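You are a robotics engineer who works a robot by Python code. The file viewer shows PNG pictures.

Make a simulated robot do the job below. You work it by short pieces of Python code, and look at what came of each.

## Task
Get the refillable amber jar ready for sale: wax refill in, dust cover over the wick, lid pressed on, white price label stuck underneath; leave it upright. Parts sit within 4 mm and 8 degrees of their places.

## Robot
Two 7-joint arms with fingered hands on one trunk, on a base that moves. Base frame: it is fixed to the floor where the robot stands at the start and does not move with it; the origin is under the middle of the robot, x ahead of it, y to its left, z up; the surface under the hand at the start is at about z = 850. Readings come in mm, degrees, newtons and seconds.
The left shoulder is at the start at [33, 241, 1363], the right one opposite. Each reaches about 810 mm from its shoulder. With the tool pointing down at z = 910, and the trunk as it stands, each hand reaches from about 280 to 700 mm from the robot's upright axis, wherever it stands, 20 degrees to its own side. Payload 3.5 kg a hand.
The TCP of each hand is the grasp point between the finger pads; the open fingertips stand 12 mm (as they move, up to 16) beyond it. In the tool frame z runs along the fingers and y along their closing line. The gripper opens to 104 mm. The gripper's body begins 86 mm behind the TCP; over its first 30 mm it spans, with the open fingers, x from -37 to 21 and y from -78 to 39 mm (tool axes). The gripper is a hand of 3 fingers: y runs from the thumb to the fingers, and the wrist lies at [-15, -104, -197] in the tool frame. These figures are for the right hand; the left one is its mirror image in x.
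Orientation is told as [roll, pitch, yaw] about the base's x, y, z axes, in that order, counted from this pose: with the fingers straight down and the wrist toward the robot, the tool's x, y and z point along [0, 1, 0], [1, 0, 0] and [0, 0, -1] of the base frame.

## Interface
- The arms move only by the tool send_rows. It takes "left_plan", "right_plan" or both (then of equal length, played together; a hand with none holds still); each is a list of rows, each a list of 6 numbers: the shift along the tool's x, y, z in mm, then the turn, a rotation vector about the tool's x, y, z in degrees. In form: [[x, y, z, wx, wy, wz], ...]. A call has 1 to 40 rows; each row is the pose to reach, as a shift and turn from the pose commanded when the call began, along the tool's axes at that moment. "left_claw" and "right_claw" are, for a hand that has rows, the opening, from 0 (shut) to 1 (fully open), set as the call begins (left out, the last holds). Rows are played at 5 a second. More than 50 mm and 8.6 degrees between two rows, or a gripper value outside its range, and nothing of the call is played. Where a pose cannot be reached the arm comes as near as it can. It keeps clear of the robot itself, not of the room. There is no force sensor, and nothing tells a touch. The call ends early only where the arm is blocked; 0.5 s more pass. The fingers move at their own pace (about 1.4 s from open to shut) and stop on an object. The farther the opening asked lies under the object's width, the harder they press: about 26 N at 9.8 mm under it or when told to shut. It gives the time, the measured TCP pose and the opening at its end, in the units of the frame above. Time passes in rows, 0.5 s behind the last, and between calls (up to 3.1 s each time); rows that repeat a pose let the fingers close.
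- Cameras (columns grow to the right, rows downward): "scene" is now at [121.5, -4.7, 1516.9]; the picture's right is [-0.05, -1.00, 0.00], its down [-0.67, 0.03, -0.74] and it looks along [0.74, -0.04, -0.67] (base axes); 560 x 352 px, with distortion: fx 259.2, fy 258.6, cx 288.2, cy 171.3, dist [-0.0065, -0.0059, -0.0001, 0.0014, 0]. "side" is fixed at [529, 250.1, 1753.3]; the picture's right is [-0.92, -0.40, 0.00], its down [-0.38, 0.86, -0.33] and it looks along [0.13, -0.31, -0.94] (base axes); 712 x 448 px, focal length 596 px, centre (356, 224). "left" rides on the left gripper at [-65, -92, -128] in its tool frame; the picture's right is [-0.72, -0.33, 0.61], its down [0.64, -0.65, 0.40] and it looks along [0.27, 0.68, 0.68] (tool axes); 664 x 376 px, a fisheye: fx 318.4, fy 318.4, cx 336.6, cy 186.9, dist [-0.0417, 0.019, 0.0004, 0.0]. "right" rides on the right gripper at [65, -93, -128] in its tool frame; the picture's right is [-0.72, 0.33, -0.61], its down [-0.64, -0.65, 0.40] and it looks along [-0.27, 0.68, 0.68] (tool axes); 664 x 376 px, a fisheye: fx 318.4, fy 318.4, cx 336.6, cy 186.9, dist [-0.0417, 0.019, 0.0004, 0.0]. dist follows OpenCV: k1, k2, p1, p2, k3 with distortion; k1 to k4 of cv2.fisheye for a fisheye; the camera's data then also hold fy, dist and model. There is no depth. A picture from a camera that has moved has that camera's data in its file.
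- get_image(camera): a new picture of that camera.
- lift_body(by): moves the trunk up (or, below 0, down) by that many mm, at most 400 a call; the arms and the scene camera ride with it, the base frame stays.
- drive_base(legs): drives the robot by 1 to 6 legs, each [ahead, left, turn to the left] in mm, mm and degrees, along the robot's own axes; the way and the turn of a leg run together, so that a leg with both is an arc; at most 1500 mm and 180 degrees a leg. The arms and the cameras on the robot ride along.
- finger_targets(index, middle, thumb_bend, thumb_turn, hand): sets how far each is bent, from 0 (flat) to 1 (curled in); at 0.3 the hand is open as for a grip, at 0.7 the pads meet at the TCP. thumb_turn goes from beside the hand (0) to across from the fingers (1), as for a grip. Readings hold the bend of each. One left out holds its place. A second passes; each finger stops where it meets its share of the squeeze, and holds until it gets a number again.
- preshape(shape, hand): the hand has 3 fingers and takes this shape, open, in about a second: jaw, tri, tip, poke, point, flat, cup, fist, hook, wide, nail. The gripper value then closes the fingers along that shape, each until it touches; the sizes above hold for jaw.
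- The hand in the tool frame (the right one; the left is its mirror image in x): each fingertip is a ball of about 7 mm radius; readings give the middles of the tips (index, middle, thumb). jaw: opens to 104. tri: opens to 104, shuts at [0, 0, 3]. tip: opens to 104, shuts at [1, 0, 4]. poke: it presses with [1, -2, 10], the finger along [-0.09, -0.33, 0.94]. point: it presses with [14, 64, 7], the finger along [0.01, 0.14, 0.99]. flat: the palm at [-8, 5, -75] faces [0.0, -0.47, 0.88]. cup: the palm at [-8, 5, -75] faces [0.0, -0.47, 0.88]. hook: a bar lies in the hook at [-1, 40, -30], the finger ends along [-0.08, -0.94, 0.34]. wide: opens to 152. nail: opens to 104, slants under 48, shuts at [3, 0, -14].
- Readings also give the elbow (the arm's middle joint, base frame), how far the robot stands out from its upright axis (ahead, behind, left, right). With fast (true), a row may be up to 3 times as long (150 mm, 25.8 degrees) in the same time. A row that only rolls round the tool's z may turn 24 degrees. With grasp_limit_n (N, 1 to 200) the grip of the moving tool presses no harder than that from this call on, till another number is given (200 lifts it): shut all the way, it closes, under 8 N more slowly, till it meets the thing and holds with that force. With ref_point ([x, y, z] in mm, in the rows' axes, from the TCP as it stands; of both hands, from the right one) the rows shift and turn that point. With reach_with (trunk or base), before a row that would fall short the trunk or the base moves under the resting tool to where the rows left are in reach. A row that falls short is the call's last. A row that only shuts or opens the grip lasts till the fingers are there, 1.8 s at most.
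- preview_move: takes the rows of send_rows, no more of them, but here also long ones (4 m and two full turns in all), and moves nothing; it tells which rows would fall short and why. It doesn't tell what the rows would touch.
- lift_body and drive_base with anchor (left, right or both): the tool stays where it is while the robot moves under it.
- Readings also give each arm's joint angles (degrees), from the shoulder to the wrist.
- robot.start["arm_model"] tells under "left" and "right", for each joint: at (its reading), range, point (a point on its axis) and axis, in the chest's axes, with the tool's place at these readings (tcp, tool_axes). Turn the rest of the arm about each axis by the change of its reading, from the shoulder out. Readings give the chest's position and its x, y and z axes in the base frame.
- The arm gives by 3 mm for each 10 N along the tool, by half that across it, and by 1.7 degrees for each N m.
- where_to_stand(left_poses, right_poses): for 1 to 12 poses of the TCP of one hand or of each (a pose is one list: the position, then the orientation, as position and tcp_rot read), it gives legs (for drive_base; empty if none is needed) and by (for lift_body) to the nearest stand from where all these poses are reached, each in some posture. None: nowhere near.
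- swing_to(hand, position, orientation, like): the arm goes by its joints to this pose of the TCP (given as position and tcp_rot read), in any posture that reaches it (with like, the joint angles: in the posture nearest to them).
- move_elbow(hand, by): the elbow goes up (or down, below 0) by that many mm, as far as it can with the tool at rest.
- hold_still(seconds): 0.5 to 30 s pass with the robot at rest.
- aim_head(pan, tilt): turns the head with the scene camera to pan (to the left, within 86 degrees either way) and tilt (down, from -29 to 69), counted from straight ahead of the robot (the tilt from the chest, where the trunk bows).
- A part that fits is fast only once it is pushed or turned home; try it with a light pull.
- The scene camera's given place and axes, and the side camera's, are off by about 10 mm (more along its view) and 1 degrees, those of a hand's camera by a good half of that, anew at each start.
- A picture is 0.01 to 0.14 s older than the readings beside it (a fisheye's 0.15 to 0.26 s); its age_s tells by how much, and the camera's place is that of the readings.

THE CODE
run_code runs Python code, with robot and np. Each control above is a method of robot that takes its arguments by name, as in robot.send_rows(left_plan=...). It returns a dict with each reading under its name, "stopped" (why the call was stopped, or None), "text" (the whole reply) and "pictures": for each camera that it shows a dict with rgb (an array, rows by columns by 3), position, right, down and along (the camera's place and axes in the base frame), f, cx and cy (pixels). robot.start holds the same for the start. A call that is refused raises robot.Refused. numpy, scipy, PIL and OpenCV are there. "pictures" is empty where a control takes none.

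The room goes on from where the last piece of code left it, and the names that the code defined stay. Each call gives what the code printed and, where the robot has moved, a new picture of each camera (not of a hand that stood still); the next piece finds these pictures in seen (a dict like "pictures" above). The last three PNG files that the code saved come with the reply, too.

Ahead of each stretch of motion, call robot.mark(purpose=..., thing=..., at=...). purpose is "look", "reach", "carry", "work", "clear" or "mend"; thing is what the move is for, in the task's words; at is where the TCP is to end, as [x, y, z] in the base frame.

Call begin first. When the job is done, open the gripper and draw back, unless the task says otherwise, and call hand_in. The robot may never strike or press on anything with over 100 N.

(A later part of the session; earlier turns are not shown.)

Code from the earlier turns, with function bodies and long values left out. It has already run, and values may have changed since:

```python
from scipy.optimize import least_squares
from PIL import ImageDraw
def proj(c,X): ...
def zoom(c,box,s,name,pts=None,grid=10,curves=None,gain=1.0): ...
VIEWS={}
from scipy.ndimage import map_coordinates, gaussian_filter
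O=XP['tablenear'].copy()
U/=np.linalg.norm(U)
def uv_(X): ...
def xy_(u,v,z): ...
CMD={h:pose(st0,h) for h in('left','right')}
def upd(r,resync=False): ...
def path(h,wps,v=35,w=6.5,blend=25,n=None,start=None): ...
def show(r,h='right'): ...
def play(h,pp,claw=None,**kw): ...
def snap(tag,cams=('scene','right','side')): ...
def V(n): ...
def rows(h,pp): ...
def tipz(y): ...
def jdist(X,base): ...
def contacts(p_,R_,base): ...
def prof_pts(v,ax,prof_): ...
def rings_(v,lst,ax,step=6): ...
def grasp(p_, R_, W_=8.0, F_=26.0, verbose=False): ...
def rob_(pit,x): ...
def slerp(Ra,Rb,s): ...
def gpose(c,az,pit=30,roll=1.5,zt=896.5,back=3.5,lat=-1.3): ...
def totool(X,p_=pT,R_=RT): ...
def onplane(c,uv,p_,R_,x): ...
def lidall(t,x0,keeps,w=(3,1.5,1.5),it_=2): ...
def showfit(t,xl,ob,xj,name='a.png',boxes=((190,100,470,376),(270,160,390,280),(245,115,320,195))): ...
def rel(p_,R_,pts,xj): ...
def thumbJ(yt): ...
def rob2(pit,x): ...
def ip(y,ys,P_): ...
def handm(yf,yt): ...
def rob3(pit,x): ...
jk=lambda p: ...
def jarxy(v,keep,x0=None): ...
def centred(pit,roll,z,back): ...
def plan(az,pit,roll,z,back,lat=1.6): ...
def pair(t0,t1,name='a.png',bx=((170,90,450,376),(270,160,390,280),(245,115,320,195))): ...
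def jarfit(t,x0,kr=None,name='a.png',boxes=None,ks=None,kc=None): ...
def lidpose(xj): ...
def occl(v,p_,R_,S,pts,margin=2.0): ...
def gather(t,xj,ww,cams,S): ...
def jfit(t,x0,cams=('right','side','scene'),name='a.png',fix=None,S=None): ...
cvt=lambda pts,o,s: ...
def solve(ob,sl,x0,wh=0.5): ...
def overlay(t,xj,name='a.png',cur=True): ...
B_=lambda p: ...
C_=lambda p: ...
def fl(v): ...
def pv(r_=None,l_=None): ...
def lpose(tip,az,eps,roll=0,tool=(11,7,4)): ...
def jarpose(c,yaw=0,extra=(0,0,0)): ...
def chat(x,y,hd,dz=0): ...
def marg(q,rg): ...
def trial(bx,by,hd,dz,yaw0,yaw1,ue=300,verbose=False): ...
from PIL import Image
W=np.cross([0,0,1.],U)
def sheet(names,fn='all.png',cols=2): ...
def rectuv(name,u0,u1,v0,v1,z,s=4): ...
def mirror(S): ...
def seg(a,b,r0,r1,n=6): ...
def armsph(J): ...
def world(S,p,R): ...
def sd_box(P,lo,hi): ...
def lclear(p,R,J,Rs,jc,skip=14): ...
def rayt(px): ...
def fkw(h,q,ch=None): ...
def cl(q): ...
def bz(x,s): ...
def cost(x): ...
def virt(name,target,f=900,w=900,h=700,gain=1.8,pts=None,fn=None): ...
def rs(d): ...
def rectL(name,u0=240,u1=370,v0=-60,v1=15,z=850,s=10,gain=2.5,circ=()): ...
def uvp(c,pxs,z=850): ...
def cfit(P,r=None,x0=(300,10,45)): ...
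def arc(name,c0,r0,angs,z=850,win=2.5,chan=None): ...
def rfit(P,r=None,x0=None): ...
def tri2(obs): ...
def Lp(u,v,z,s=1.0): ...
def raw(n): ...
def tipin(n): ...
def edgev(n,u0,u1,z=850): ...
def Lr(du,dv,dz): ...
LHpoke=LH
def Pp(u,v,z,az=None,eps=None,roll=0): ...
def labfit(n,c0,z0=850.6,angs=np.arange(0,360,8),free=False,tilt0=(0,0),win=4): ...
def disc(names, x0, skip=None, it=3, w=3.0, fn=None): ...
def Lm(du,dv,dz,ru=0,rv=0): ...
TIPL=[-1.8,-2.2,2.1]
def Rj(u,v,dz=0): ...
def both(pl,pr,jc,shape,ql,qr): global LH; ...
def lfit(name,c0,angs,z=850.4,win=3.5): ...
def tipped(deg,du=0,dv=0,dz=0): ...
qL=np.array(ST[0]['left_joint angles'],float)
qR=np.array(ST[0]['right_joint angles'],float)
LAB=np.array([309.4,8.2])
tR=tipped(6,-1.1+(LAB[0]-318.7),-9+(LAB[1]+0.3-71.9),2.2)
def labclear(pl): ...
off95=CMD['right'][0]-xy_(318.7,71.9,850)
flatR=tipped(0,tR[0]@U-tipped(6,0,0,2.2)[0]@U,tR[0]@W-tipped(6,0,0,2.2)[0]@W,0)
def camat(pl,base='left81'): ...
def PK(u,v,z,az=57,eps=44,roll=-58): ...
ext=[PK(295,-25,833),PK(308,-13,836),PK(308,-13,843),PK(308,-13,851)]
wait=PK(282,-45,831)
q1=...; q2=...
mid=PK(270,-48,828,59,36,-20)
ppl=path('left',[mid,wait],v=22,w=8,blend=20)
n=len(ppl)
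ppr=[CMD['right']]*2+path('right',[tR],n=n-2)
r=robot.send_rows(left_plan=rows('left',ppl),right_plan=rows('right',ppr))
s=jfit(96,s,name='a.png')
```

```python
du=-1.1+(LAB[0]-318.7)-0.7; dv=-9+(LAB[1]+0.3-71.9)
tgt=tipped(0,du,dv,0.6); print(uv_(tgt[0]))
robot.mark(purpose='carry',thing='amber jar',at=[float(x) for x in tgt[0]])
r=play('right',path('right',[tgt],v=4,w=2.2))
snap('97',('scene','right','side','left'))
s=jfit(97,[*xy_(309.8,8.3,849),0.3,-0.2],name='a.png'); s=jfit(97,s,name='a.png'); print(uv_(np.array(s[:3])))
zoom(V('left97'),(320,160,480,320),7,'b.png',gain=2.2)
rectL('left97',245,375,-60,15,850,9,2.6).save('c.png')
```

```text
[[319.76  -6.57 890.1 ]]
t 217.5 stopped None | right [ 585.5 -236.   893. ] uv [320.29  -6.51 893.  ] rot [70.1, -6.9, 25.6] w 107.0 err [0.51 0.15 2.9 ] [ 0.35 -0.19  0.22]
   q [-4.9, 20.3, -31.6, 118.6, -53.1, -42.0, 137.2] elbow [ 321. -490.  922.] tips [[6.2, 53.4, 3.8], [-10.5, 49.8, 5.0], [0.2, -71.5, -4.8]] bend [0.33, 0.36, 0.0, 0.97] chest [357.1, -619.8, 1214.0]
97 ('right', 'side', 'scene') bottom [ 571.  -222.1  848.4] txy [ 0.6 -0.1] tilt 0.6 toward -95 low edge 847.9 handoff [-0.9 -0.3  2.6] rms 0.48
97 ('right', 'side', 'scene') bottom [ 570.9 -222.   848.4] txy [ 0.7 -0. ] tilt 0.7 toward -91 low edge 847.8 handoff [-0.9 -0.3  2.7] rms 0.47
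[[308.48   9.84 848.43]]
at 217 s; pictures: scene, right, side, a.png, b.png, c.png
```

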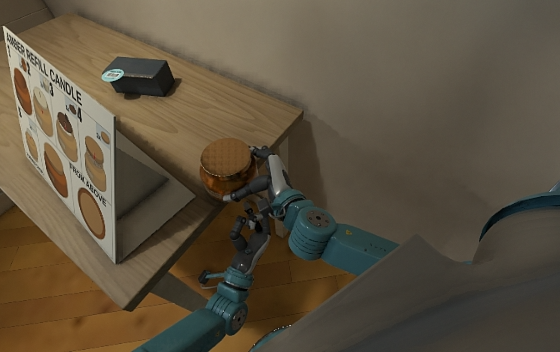

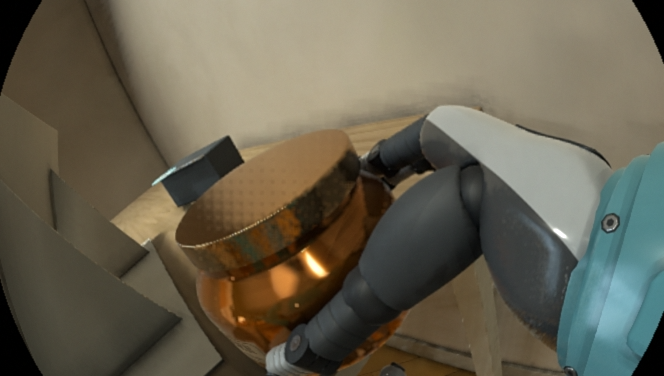

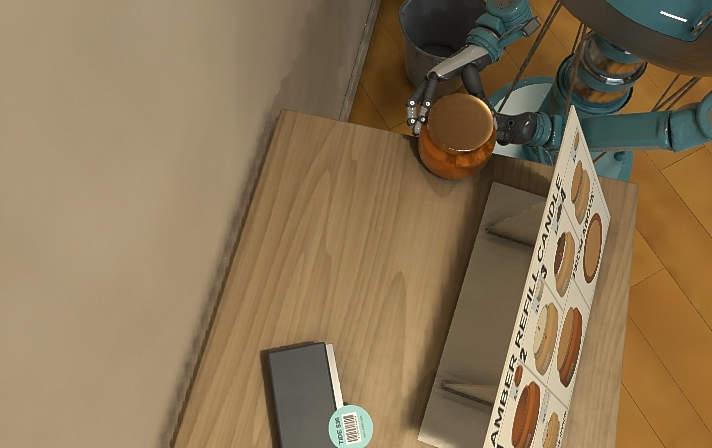

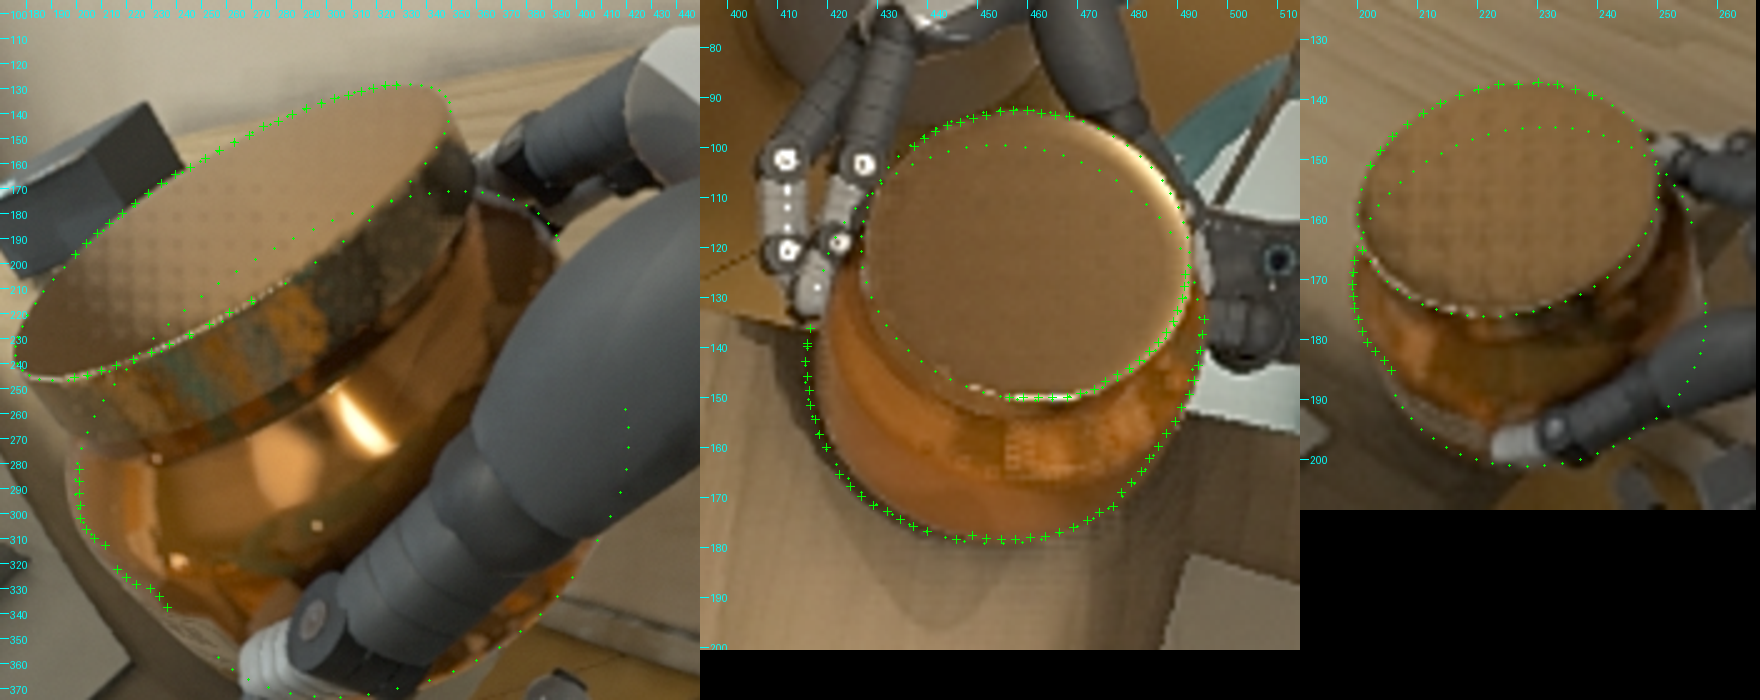

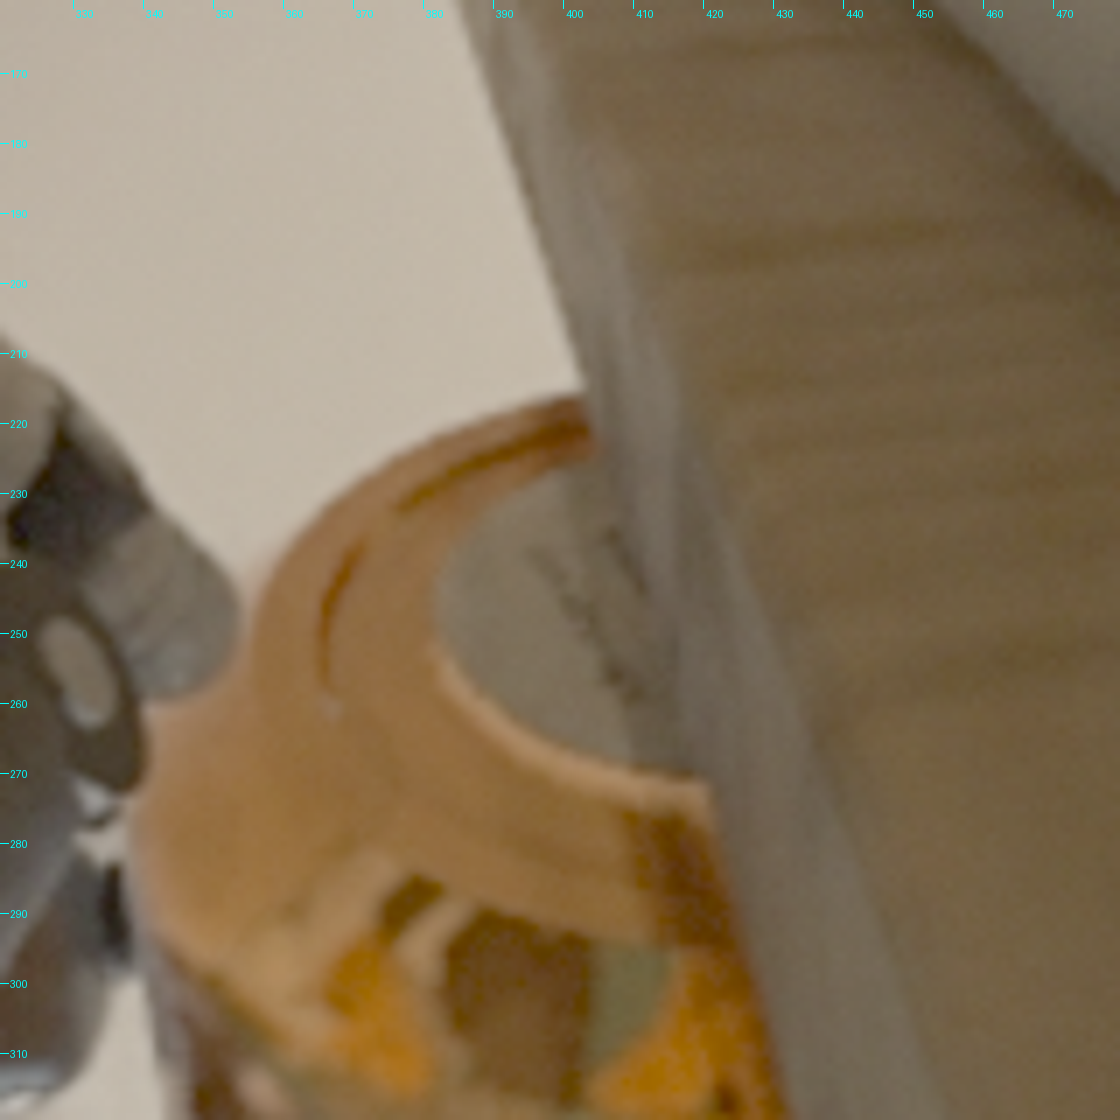

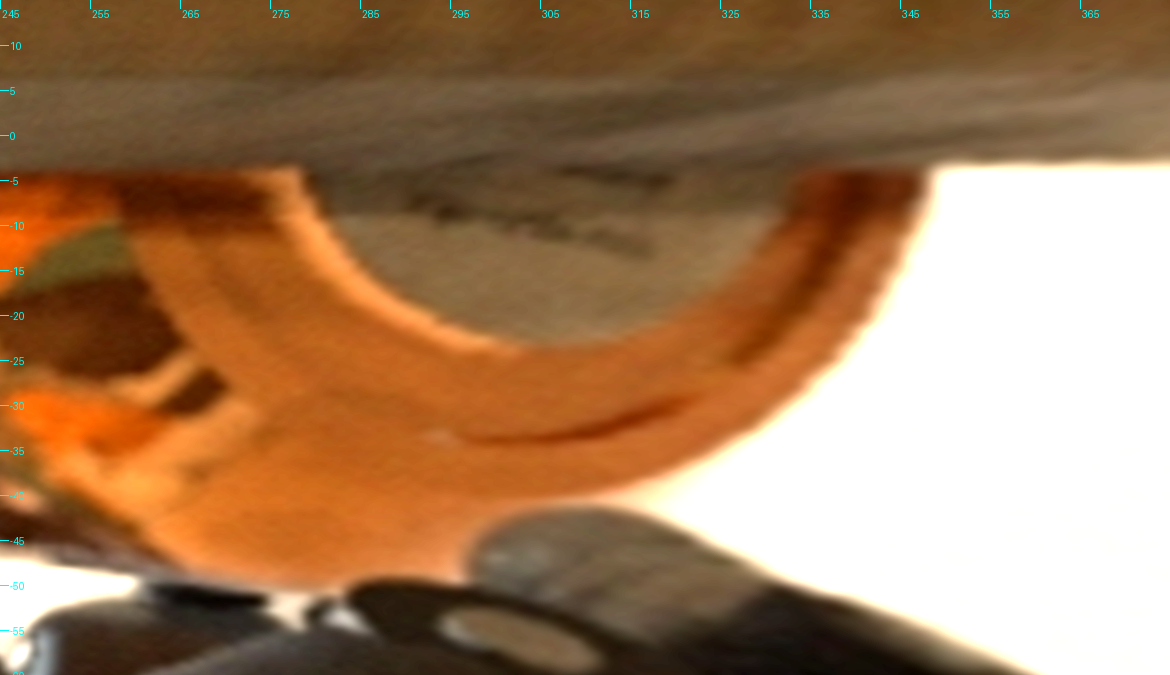

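```python
def cfit(P,r=None,x0=(305,6)):
    if r is None:
        s=least_squares(lambda x:np.hypot(*(P[:,:2]-x[:2]).T)-x[2],[*x0,40],loss='soft_l1',f_scale=0.3)
    else: s=least_squares(lambda x:np.hypot(*(P[:,:2]-x).T)-r,x0,loss='soft_l1',f_scale=0.3)
    return s.x.round(2),np.median(np.abs(s.fun)).round(2)
for nm in ['left96','left97']:
    PL=arc(nm,(306,5.4),29,range(204,338,4),z=850,win=2.0); print(nm,'label',cfit(PL),cfit(PL,28.95))
Po=arc('left97',(303.5,6.5),46.5,list(range(288,346,3)),win=2.5); Pl=arc('left97',(303.5,6.5),46.5,list(range(200,226,3)),win=2.5)
print('outer right',cfit(Po),cfit(Po,46.5),cfit(Po,47)); print('both',cfit(np.r_[Po,Pl]),cfit(np.r_[Po,Pl],47))
c1=cfit(PL,28.95)[0]; c2=cfit(np.r_[Po,Pl])[0]
im=rectL('left97',245,375,-60,15,850,9,2.6,[(c1[0],c1[1],29),(c2[0],c2[1],c2[2]),(c2[0],c2[1],41)]); im.save('c.png')
print(Po.round(1)); print(Pl.round(1))
```

```text
left96 label (array([305.59,   5.34,  29.4 ]), np.float64(0.17)) (array([305.57,   4.82]), np.float64(0.22))
left97 label (array([306.12,   6.77,  30.17]), np.float64(0.14)) (array([306.12,   5.32]), np.float64(0.25))
outer right (array([303.97,   5.63,  45.74]), np.float64(0.06)) (array([303.4 ,   6.17]), np.float64(0.07)) (array([303.02,   6.53]), np.float64(0.06))
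both (array([302.76,   6.71,  47.3 ]), np.float64(0.07)) (array([302.77,   6.29]), np.float64(0.15))
[[317.9 -37.9  50. ]
 [320.3 -37.2  52.5]
 [322.5 -36.2  57.3]
 [324.7 -35.1  58.7]
 [326.8 -33.9  62.5]
 [329.  -32.7  63.7]
 [330.9 -31.3  58.9]
 [332.9 -29.8  57.5]
 [334.7 -28.1  54.3]
 [336.5 -26.5  55.5]
 [338.3 -24.8  53.8]
 [339.8 -22.9  52.6]
 [341.4 -21.   53.4]
 [342.6 -18.9  48.9]
 [343.8 -16.8  48.2]
 [345.  -14.7  49.4]
 [345.8 -12.3  48.9]
 [346.7 -10.1  46.9]
 [347.8  -7.9  51.2]
 [348.4  -5.5  54.3]]
[[258.9  -9.7   7.7]
 [259.4 -12.2   7.6]
 [260.4 -14.5  18. ]
 [261.6 -16.7  20.4]
 [262.8 -18.9  22.4]
 [264.3 -21.   28.1]
 [265.9 -22.9  15.6]
 [267.7 -24.7  13.6]
 [269.2 -26.6  23. ]]
at 217 s; pictures: c.png
```

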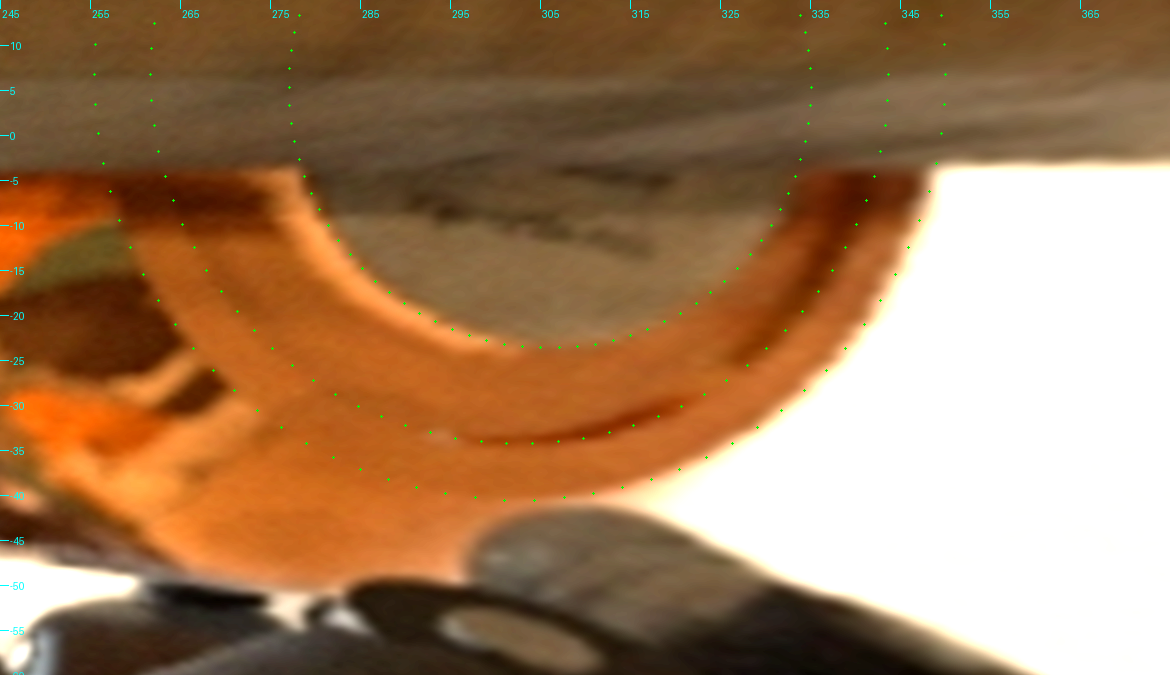

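```python
imgs=[robot.get_image(camera='left')['pictures']['left']['rgb'].astype(float) for k in range(6)]
print([np.abs(i-imgs[0]).mean().round(2) for i in imgs])
cc=dict(VIEWS['left97'][1]); cc['rgb']=np.mean(imgs,0); VIEWS['left97a']=(VIEWS['left97'][0],cc)
c=V('left97a')
# polar unwrap about the estimate
def polar(c,c0,z=850,r0=25,r1=56,a0=190,a1=350):
    aa,rr=np.meshgrid(np.radians(np.arange(a0,a1,0.15)),np.arange(r0,r1,0.05))
    X=O[None]*[1,1,0]+(c0[0]+rr*np.cos(aa)).reshape(-1,1)*U+(c0[1]+rr*np.sin(aa)).reshape(-1,1)*W+[0,0,z]
    p=proj(c,X); return map_coordinates(c['rgb'][...,0].astype(float),[p[:,1],p[:,0]],order=3).reshape(aa.shape)
P=polar(c,(303.8,6)); lo,hi=np.percentile(P[150:400,100:800],[1,99]); print(lo,hi)
im=Image.fromarray(np.clip((P-lo+3)/(hi-lo+6)*255,0,255).astype(np.uint8)).convert('RGB'); d=ImageDraw.Draw(im)
for r_ in range(26,56,2): d.line([(0,(r_-25)*20),(10,(r_-25)*20)],fill=(0,255,0)); d.text((12,(r_-25)*20-5),str(r_),fill=(0,255,0))
for a in range(190,350,10): d.text(((a-190)/0.15,0),str(a),fill=(0,255,0))
im.save('a.png')
```

```text
[np.float64(0.0), np.float64(3.31), np.float64(2.34), np.float64(0.8), np.float64(7.97), np.float64(1.01)]
48.05803968657779 80.5036836597197
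at 217 s; pictures: a.png
```

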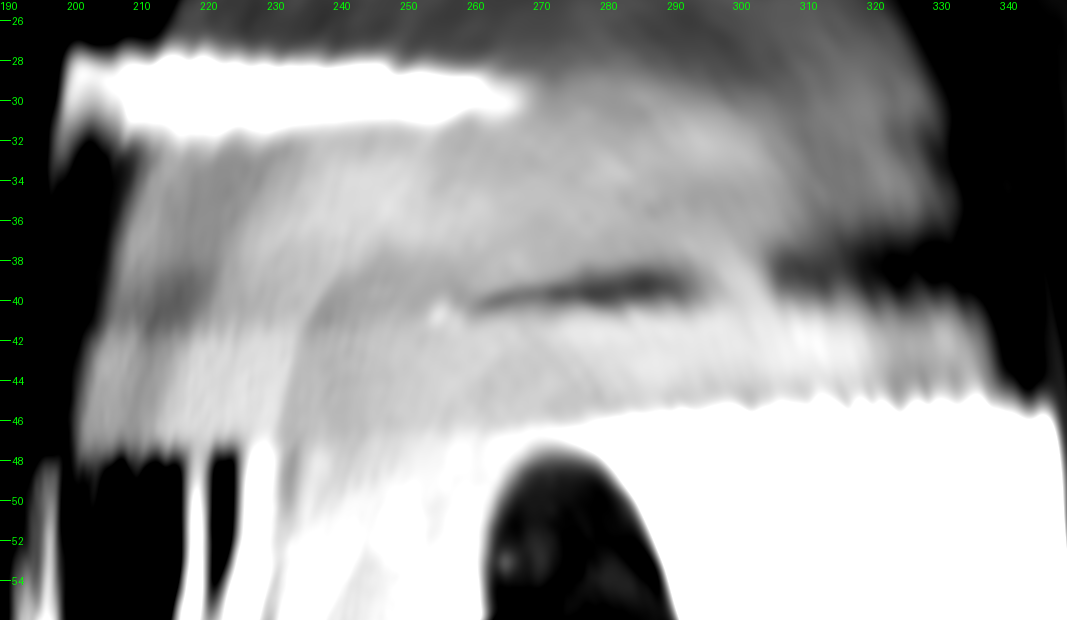

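```python
du+=3.4; dv+=-1.7
tgt=tipped(0,du,dv,0.9)
robot.mark(purpose='carry',thing='amber jar',at=[float(x) for x in tgt[0]])
r=play('right',path('right',[tgt],n=2))
snap('98',('scene','right','side','left'))
s=jfit(98,[*xy_(311,8.3,848.5),0.6,-0.1],name='a.png'); print(uv_(np.array(s[:3])))
def meas(nm,cl,cj,z=850):
    PL=arc(nm,cl,29,range(204,338,4),z=z,win=2.0); c1=cfit(PL,28.95)[0]
    Po=arc(nm,cj,47,list(range(288,346,3))+list(range(206,226,3)),win=2.5); c2=cfit(Po,47)[0]
    print(nm,'label',cfit(PL,28.95),'ring',cfit(Po,47),cfit(Po),'off',c1-c2)
    rectL(nm,245,375,-60,15,850,9,2.6,[(c1[0],c1[1],29),(c2[0],c2[1],47),(c2[0],c2[1],41.2)]).save('c.png'); return c1,c2
c1,c2=meas('left98',(306,5.3),(305.3,5.3))
```

```text
t 218.1 stopped None | right [ 589.4 -235.5  893.5] uv [324.22  -6.72 893.5 ] rot [70.0, -6.9, 25.6] w 106.8 err [0.76 1.72 3.1 ] [ 0.26 -0.23  0.21]
   q [-5.2, 20.8, -31.1, 118.9, -52.6, -41.7, 137.2] elbow [ 324. -494.  927.] tips [[6.2, 53.4, 3.8], [-11.8, 49.8, 4.4], [0.4, -72.0, -5.1]] bend [0.33, 0.37, 0.0, 0.96] chest [357.0, -620.0, 1214.0]
98 ('right', 'side', 'scene') bottom [ 573.5 -223.3  848.8] txy [0.4 0.1] tilt 0.4 toward -81 low edge 848.4 handoff [-0.6  0.7  2.3] rms 0.54
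[[310.8    8.1  848.79]]
left98 label (array([306.4 ,   5.17]), np.float64(0.31)) ring (array([303.56,   5.46]), np.float64(0.1)) (array([303.53,   5.88,  47.3 ]), np.float64(0.07)) off [ 2.84 -0.29]
at 218 s; pictures: scene, right, side, a.png, c.png
```

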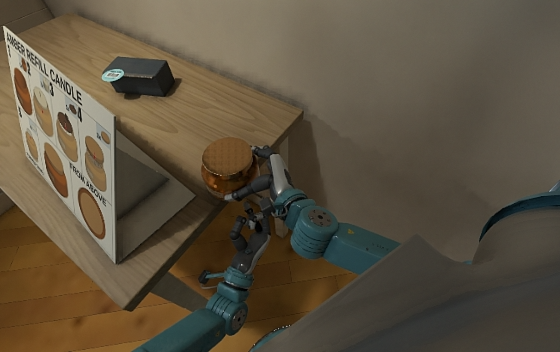

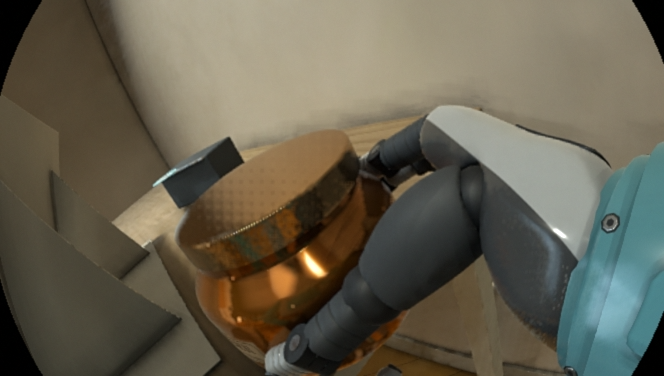

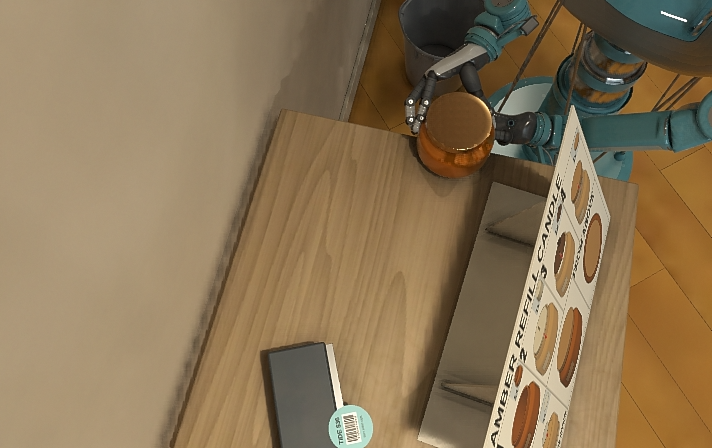

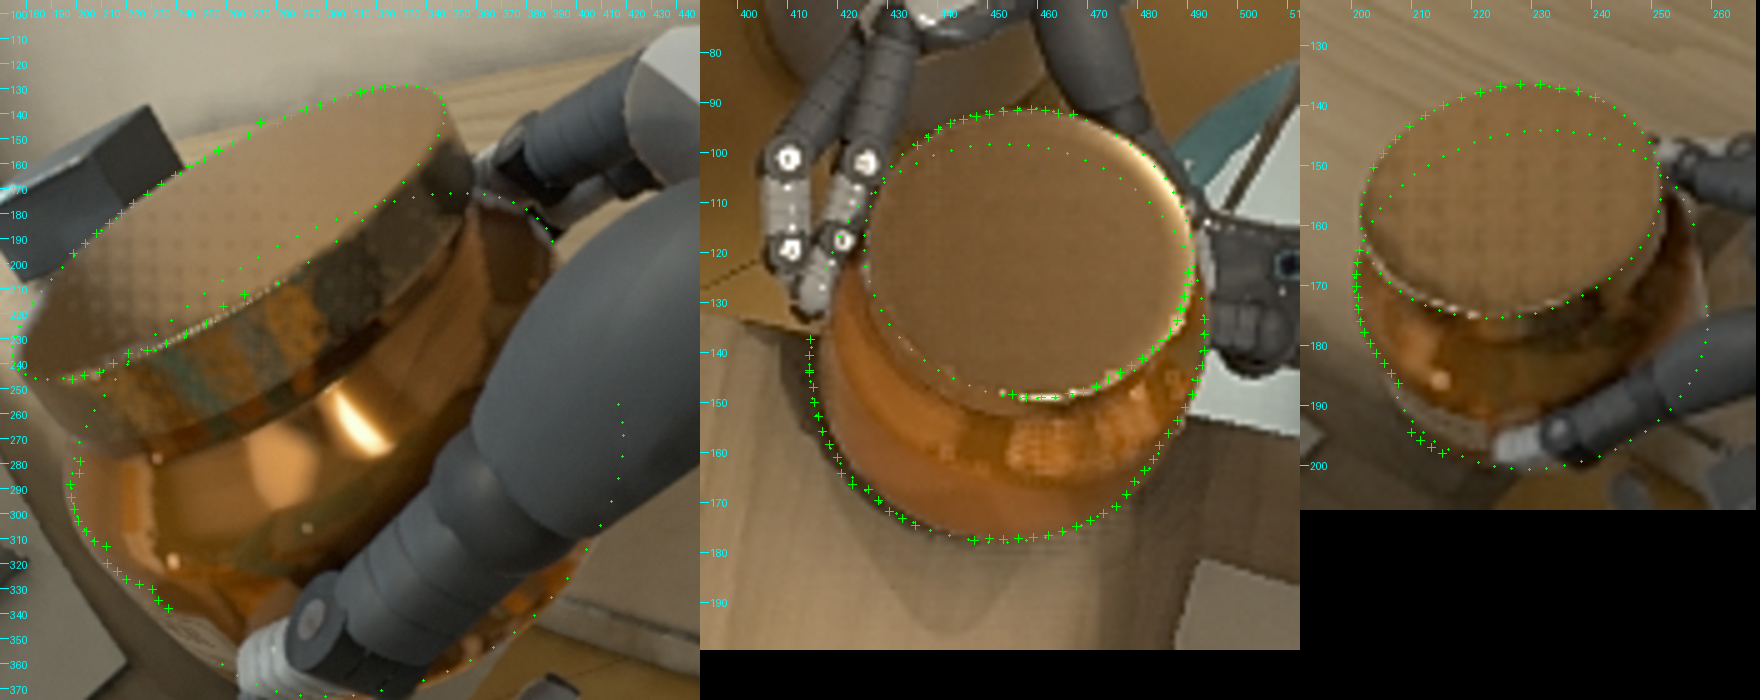

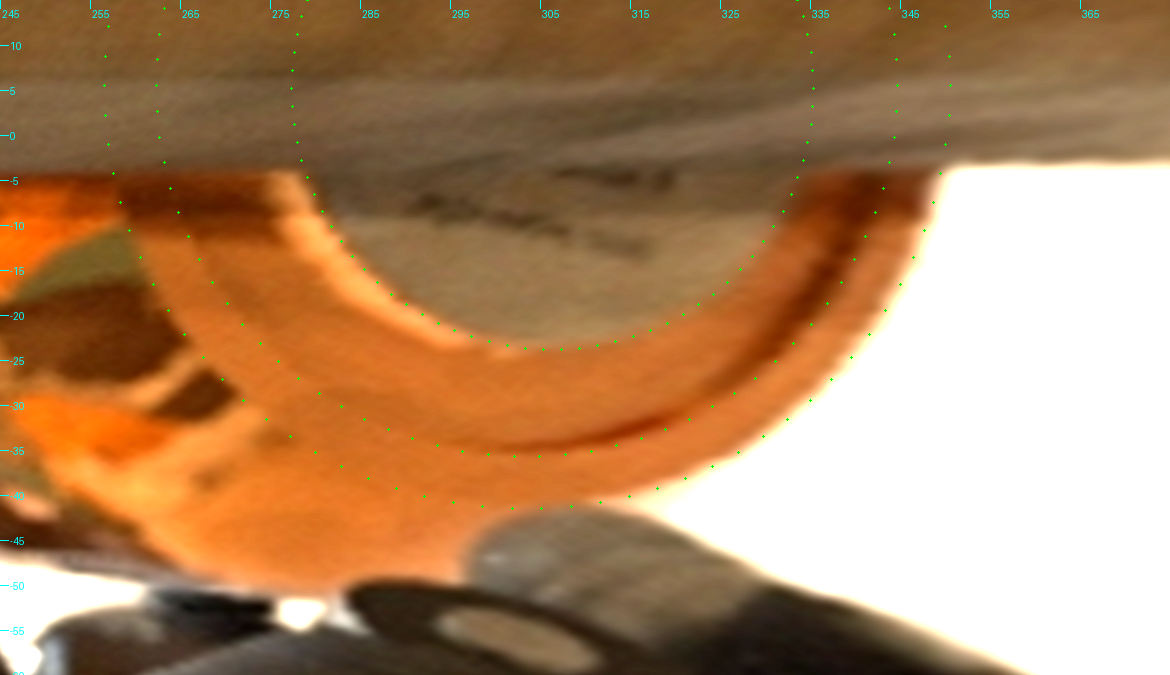

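```python
tgt=PK(297,-26,833)
robot.mark(purpose='reach',thing='white price label',at=[float(x) for x in tgt[0]])
r=play('left',path('left',[tgt],v=9))
snap('99',('scene','right','side','left'))
s=jfit(99,[*xy_(311,8.3,848.5),0.6,-0.1],name='a.png'); print(uv_(np.array(s[:3])))
zoom(V('left99'),(300,180,460,340),7,'b.png',gain=2.2)
rectL('left99',245,375,-60,15,850,9,2.6).save('c.png')
```

```text
t 219.5 stopped None | left [ 566.5 -263.6  830.4] uv [296.64 -30.25 830.4 ] rot [138.9, 22.4, -9.2] w 0.0 err [-1.   -1.23 -1.4 ] [ 0.17 -0.04  0.26]
   q [35.0, -4.2, -97.1, 39.9, -122.3, -63.2, 26.0] elbow [ -83. -121.  947.] tips [[-2.2, -0.4, 3.0], [9.1, -2.8, -47.7], [-5.7, -3.0, -41.4]] bend [0.71, 0.93, 1.0, 1.0] chest [357.0, -620.0, 1213.8]
99 ('right', 'side', 'scene') bottom [ 574.2 -223.3  848.5] txy [0.4 0.3] tilt 0.5 toward -55 low edge 848.0 handoff [-0.6  0.7  2.5] rms 0.50
[[311.42   8.05 848.46]]
at 219 s; pictures: scene, left, side, a.png, b.png, c.png
```

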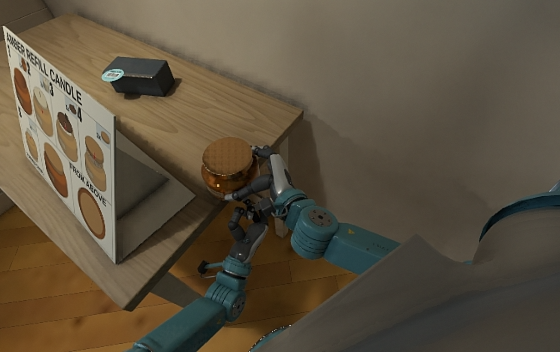

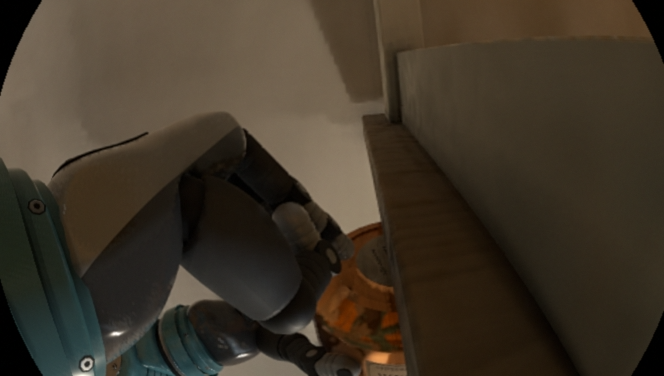

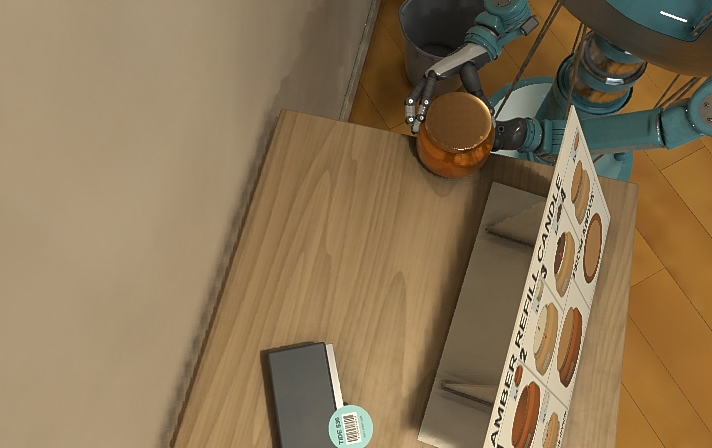

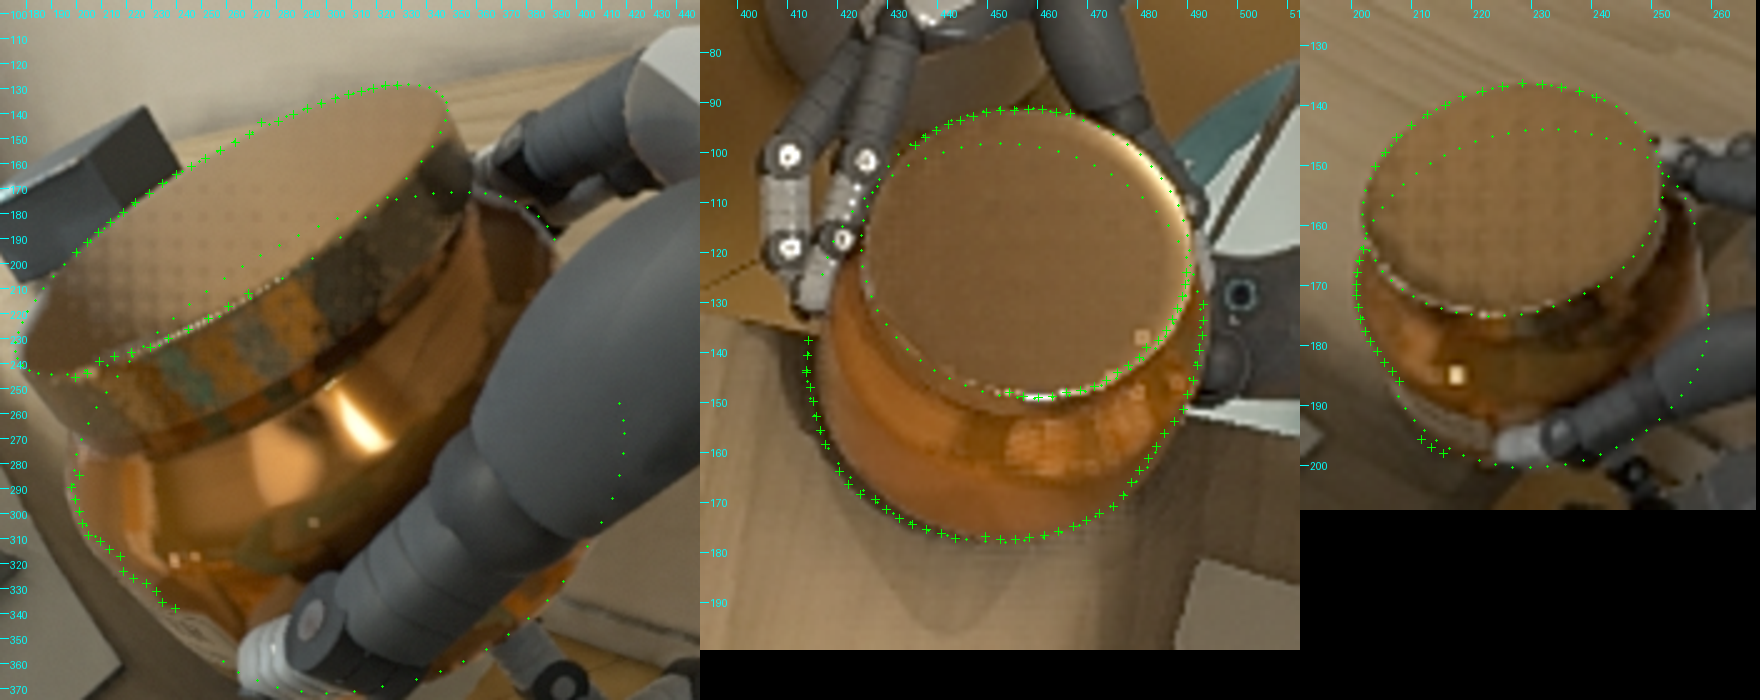

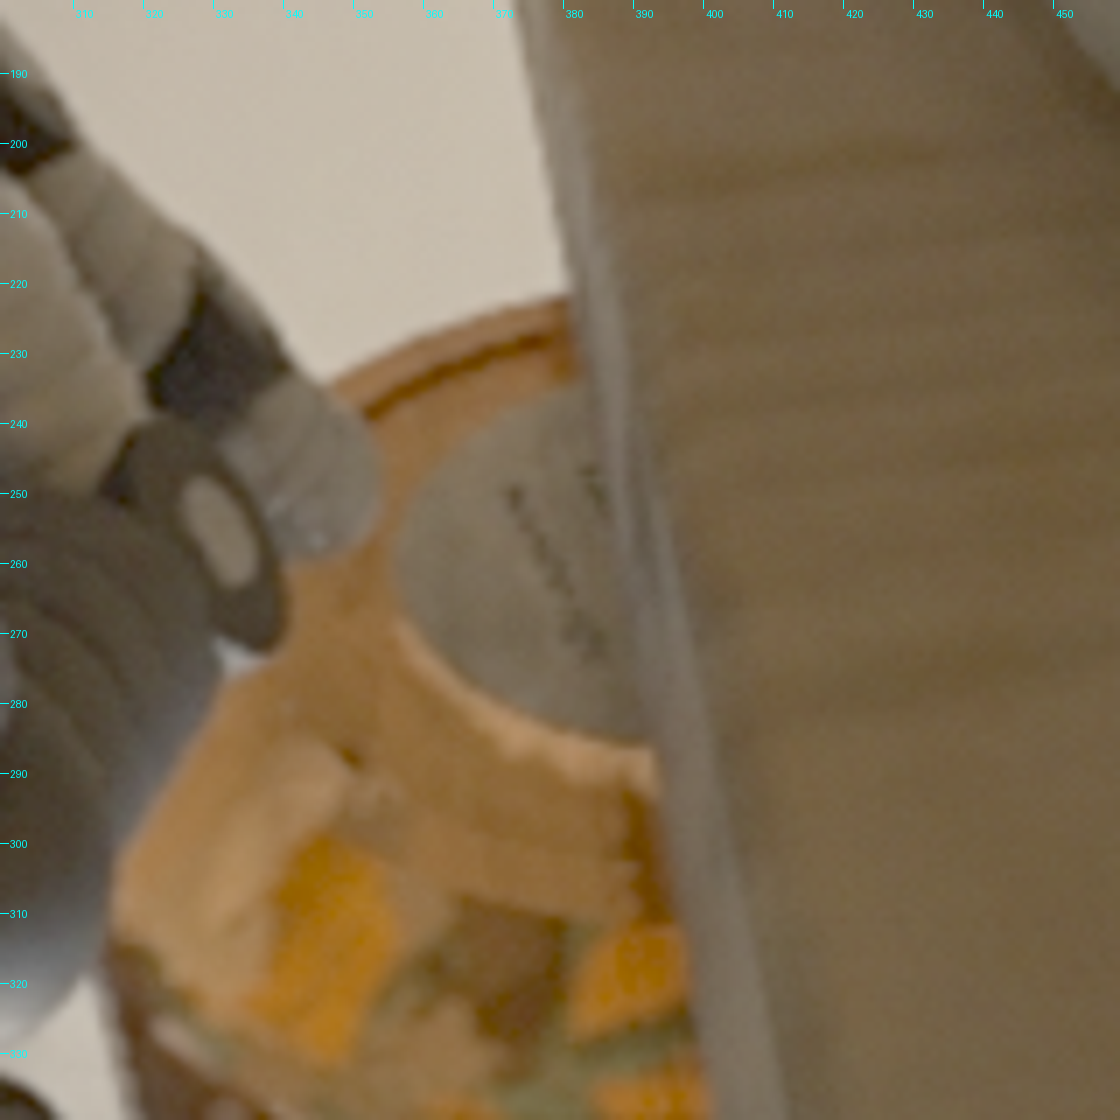

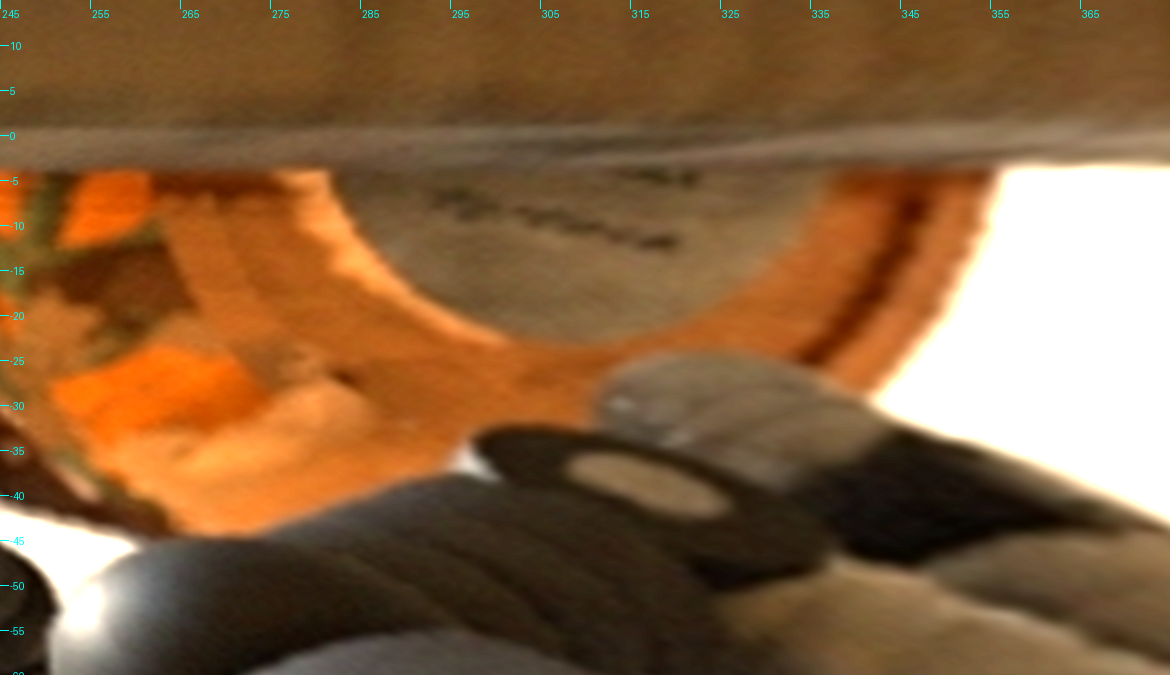

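```python
c1,c2=meas('left99',(309.6,5.8),(309,5.8))
pp=path('left',[PK(308.5,-11.8,836),PK(308.5,-11.8,840.5)],v=6,blend=4)+[PK(308.5,-11.8,z) for z in (842.5,844.5,846.5,848,849)]
print(len(pp))
robot.mark(purpose='work',thing='white price label',at=[float(x) for x in pp[-1][0]])
r=play('left',pp); show(r,'right')
snap('100',('scene','right','side','left'))
s=jfit(100,[*xy_(311,8.3,849),0,0],name='a.png'); print(uv_(np.array(s[:3])))
zoom(V('left100'),(280,180,440,340),7,'b.png',gain=2.2)
rectL('left100',245,375,-60,15,850,9,2.6).save('c.png')
```

```text
left99 label (array([308.93,   5.51]), np.float64(0.2)) ring (array([308.62,   4.01]), np.float64(0.6)) (array([308.47,   8.12,  49.57]), np.float64(0.28)) off [0.31 1.5 ]
11
t 222.3 stopped None | left [ 575.5 -248.3  845.9] uv [308.24 -16.82 845.9 ] rot [138.7, 22.6, -9.4] w 0.0 err [-0.76 -1.97 -1.9 ] [0.02 0.19 0.14]
   q [37.3, -3.4, -96.2, 42.6, -121.1, -60.3, 25.6] elbow [ -81. -109.  953.] tips [[-1.7, 2.3, 3.3], [9.1, -2.8, -47.7], [-5.7, -3.0, -41.4]] bend [0.71, 0.93, 1.0, 1.0] chest [357.4, -619.5, 1213.7]
t 222.3 stopped None | right [ 591.4 -235.7  893.3] uv [326.15  -7.28 893.3 ] rot [70.0, -6.8, 25.6] w 107.9 err [2.76 1.52 2.9 ] [ 0.22 -0.14  0.21]
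   q [-5.1, 21.0, -31.0, 119.2, -52.1, -42.1, 136.8] elbow [ 326. -492.  925.] tips [[6.0, 54.1, 4.6], [-11.1, 51.0, 5.0], [0.1, -71.2, -3.8]] bend [0.33, 0.36, 0.0, 0.96] chest [357.4, -619.5, 1213.7]
100 ('right', 'side', 'scene') bottom [ 576.5 -221.9  849.2] txy [ 1.1 -0.6] tilt 1.3 toward -120 low edge 848.1 handoff [-0.  -3.   1.1] rms 0.55
[[313.96   8.99 849.22]]
at 222 s; pictures: scene, left, side, a.png, b.png, c.png
```

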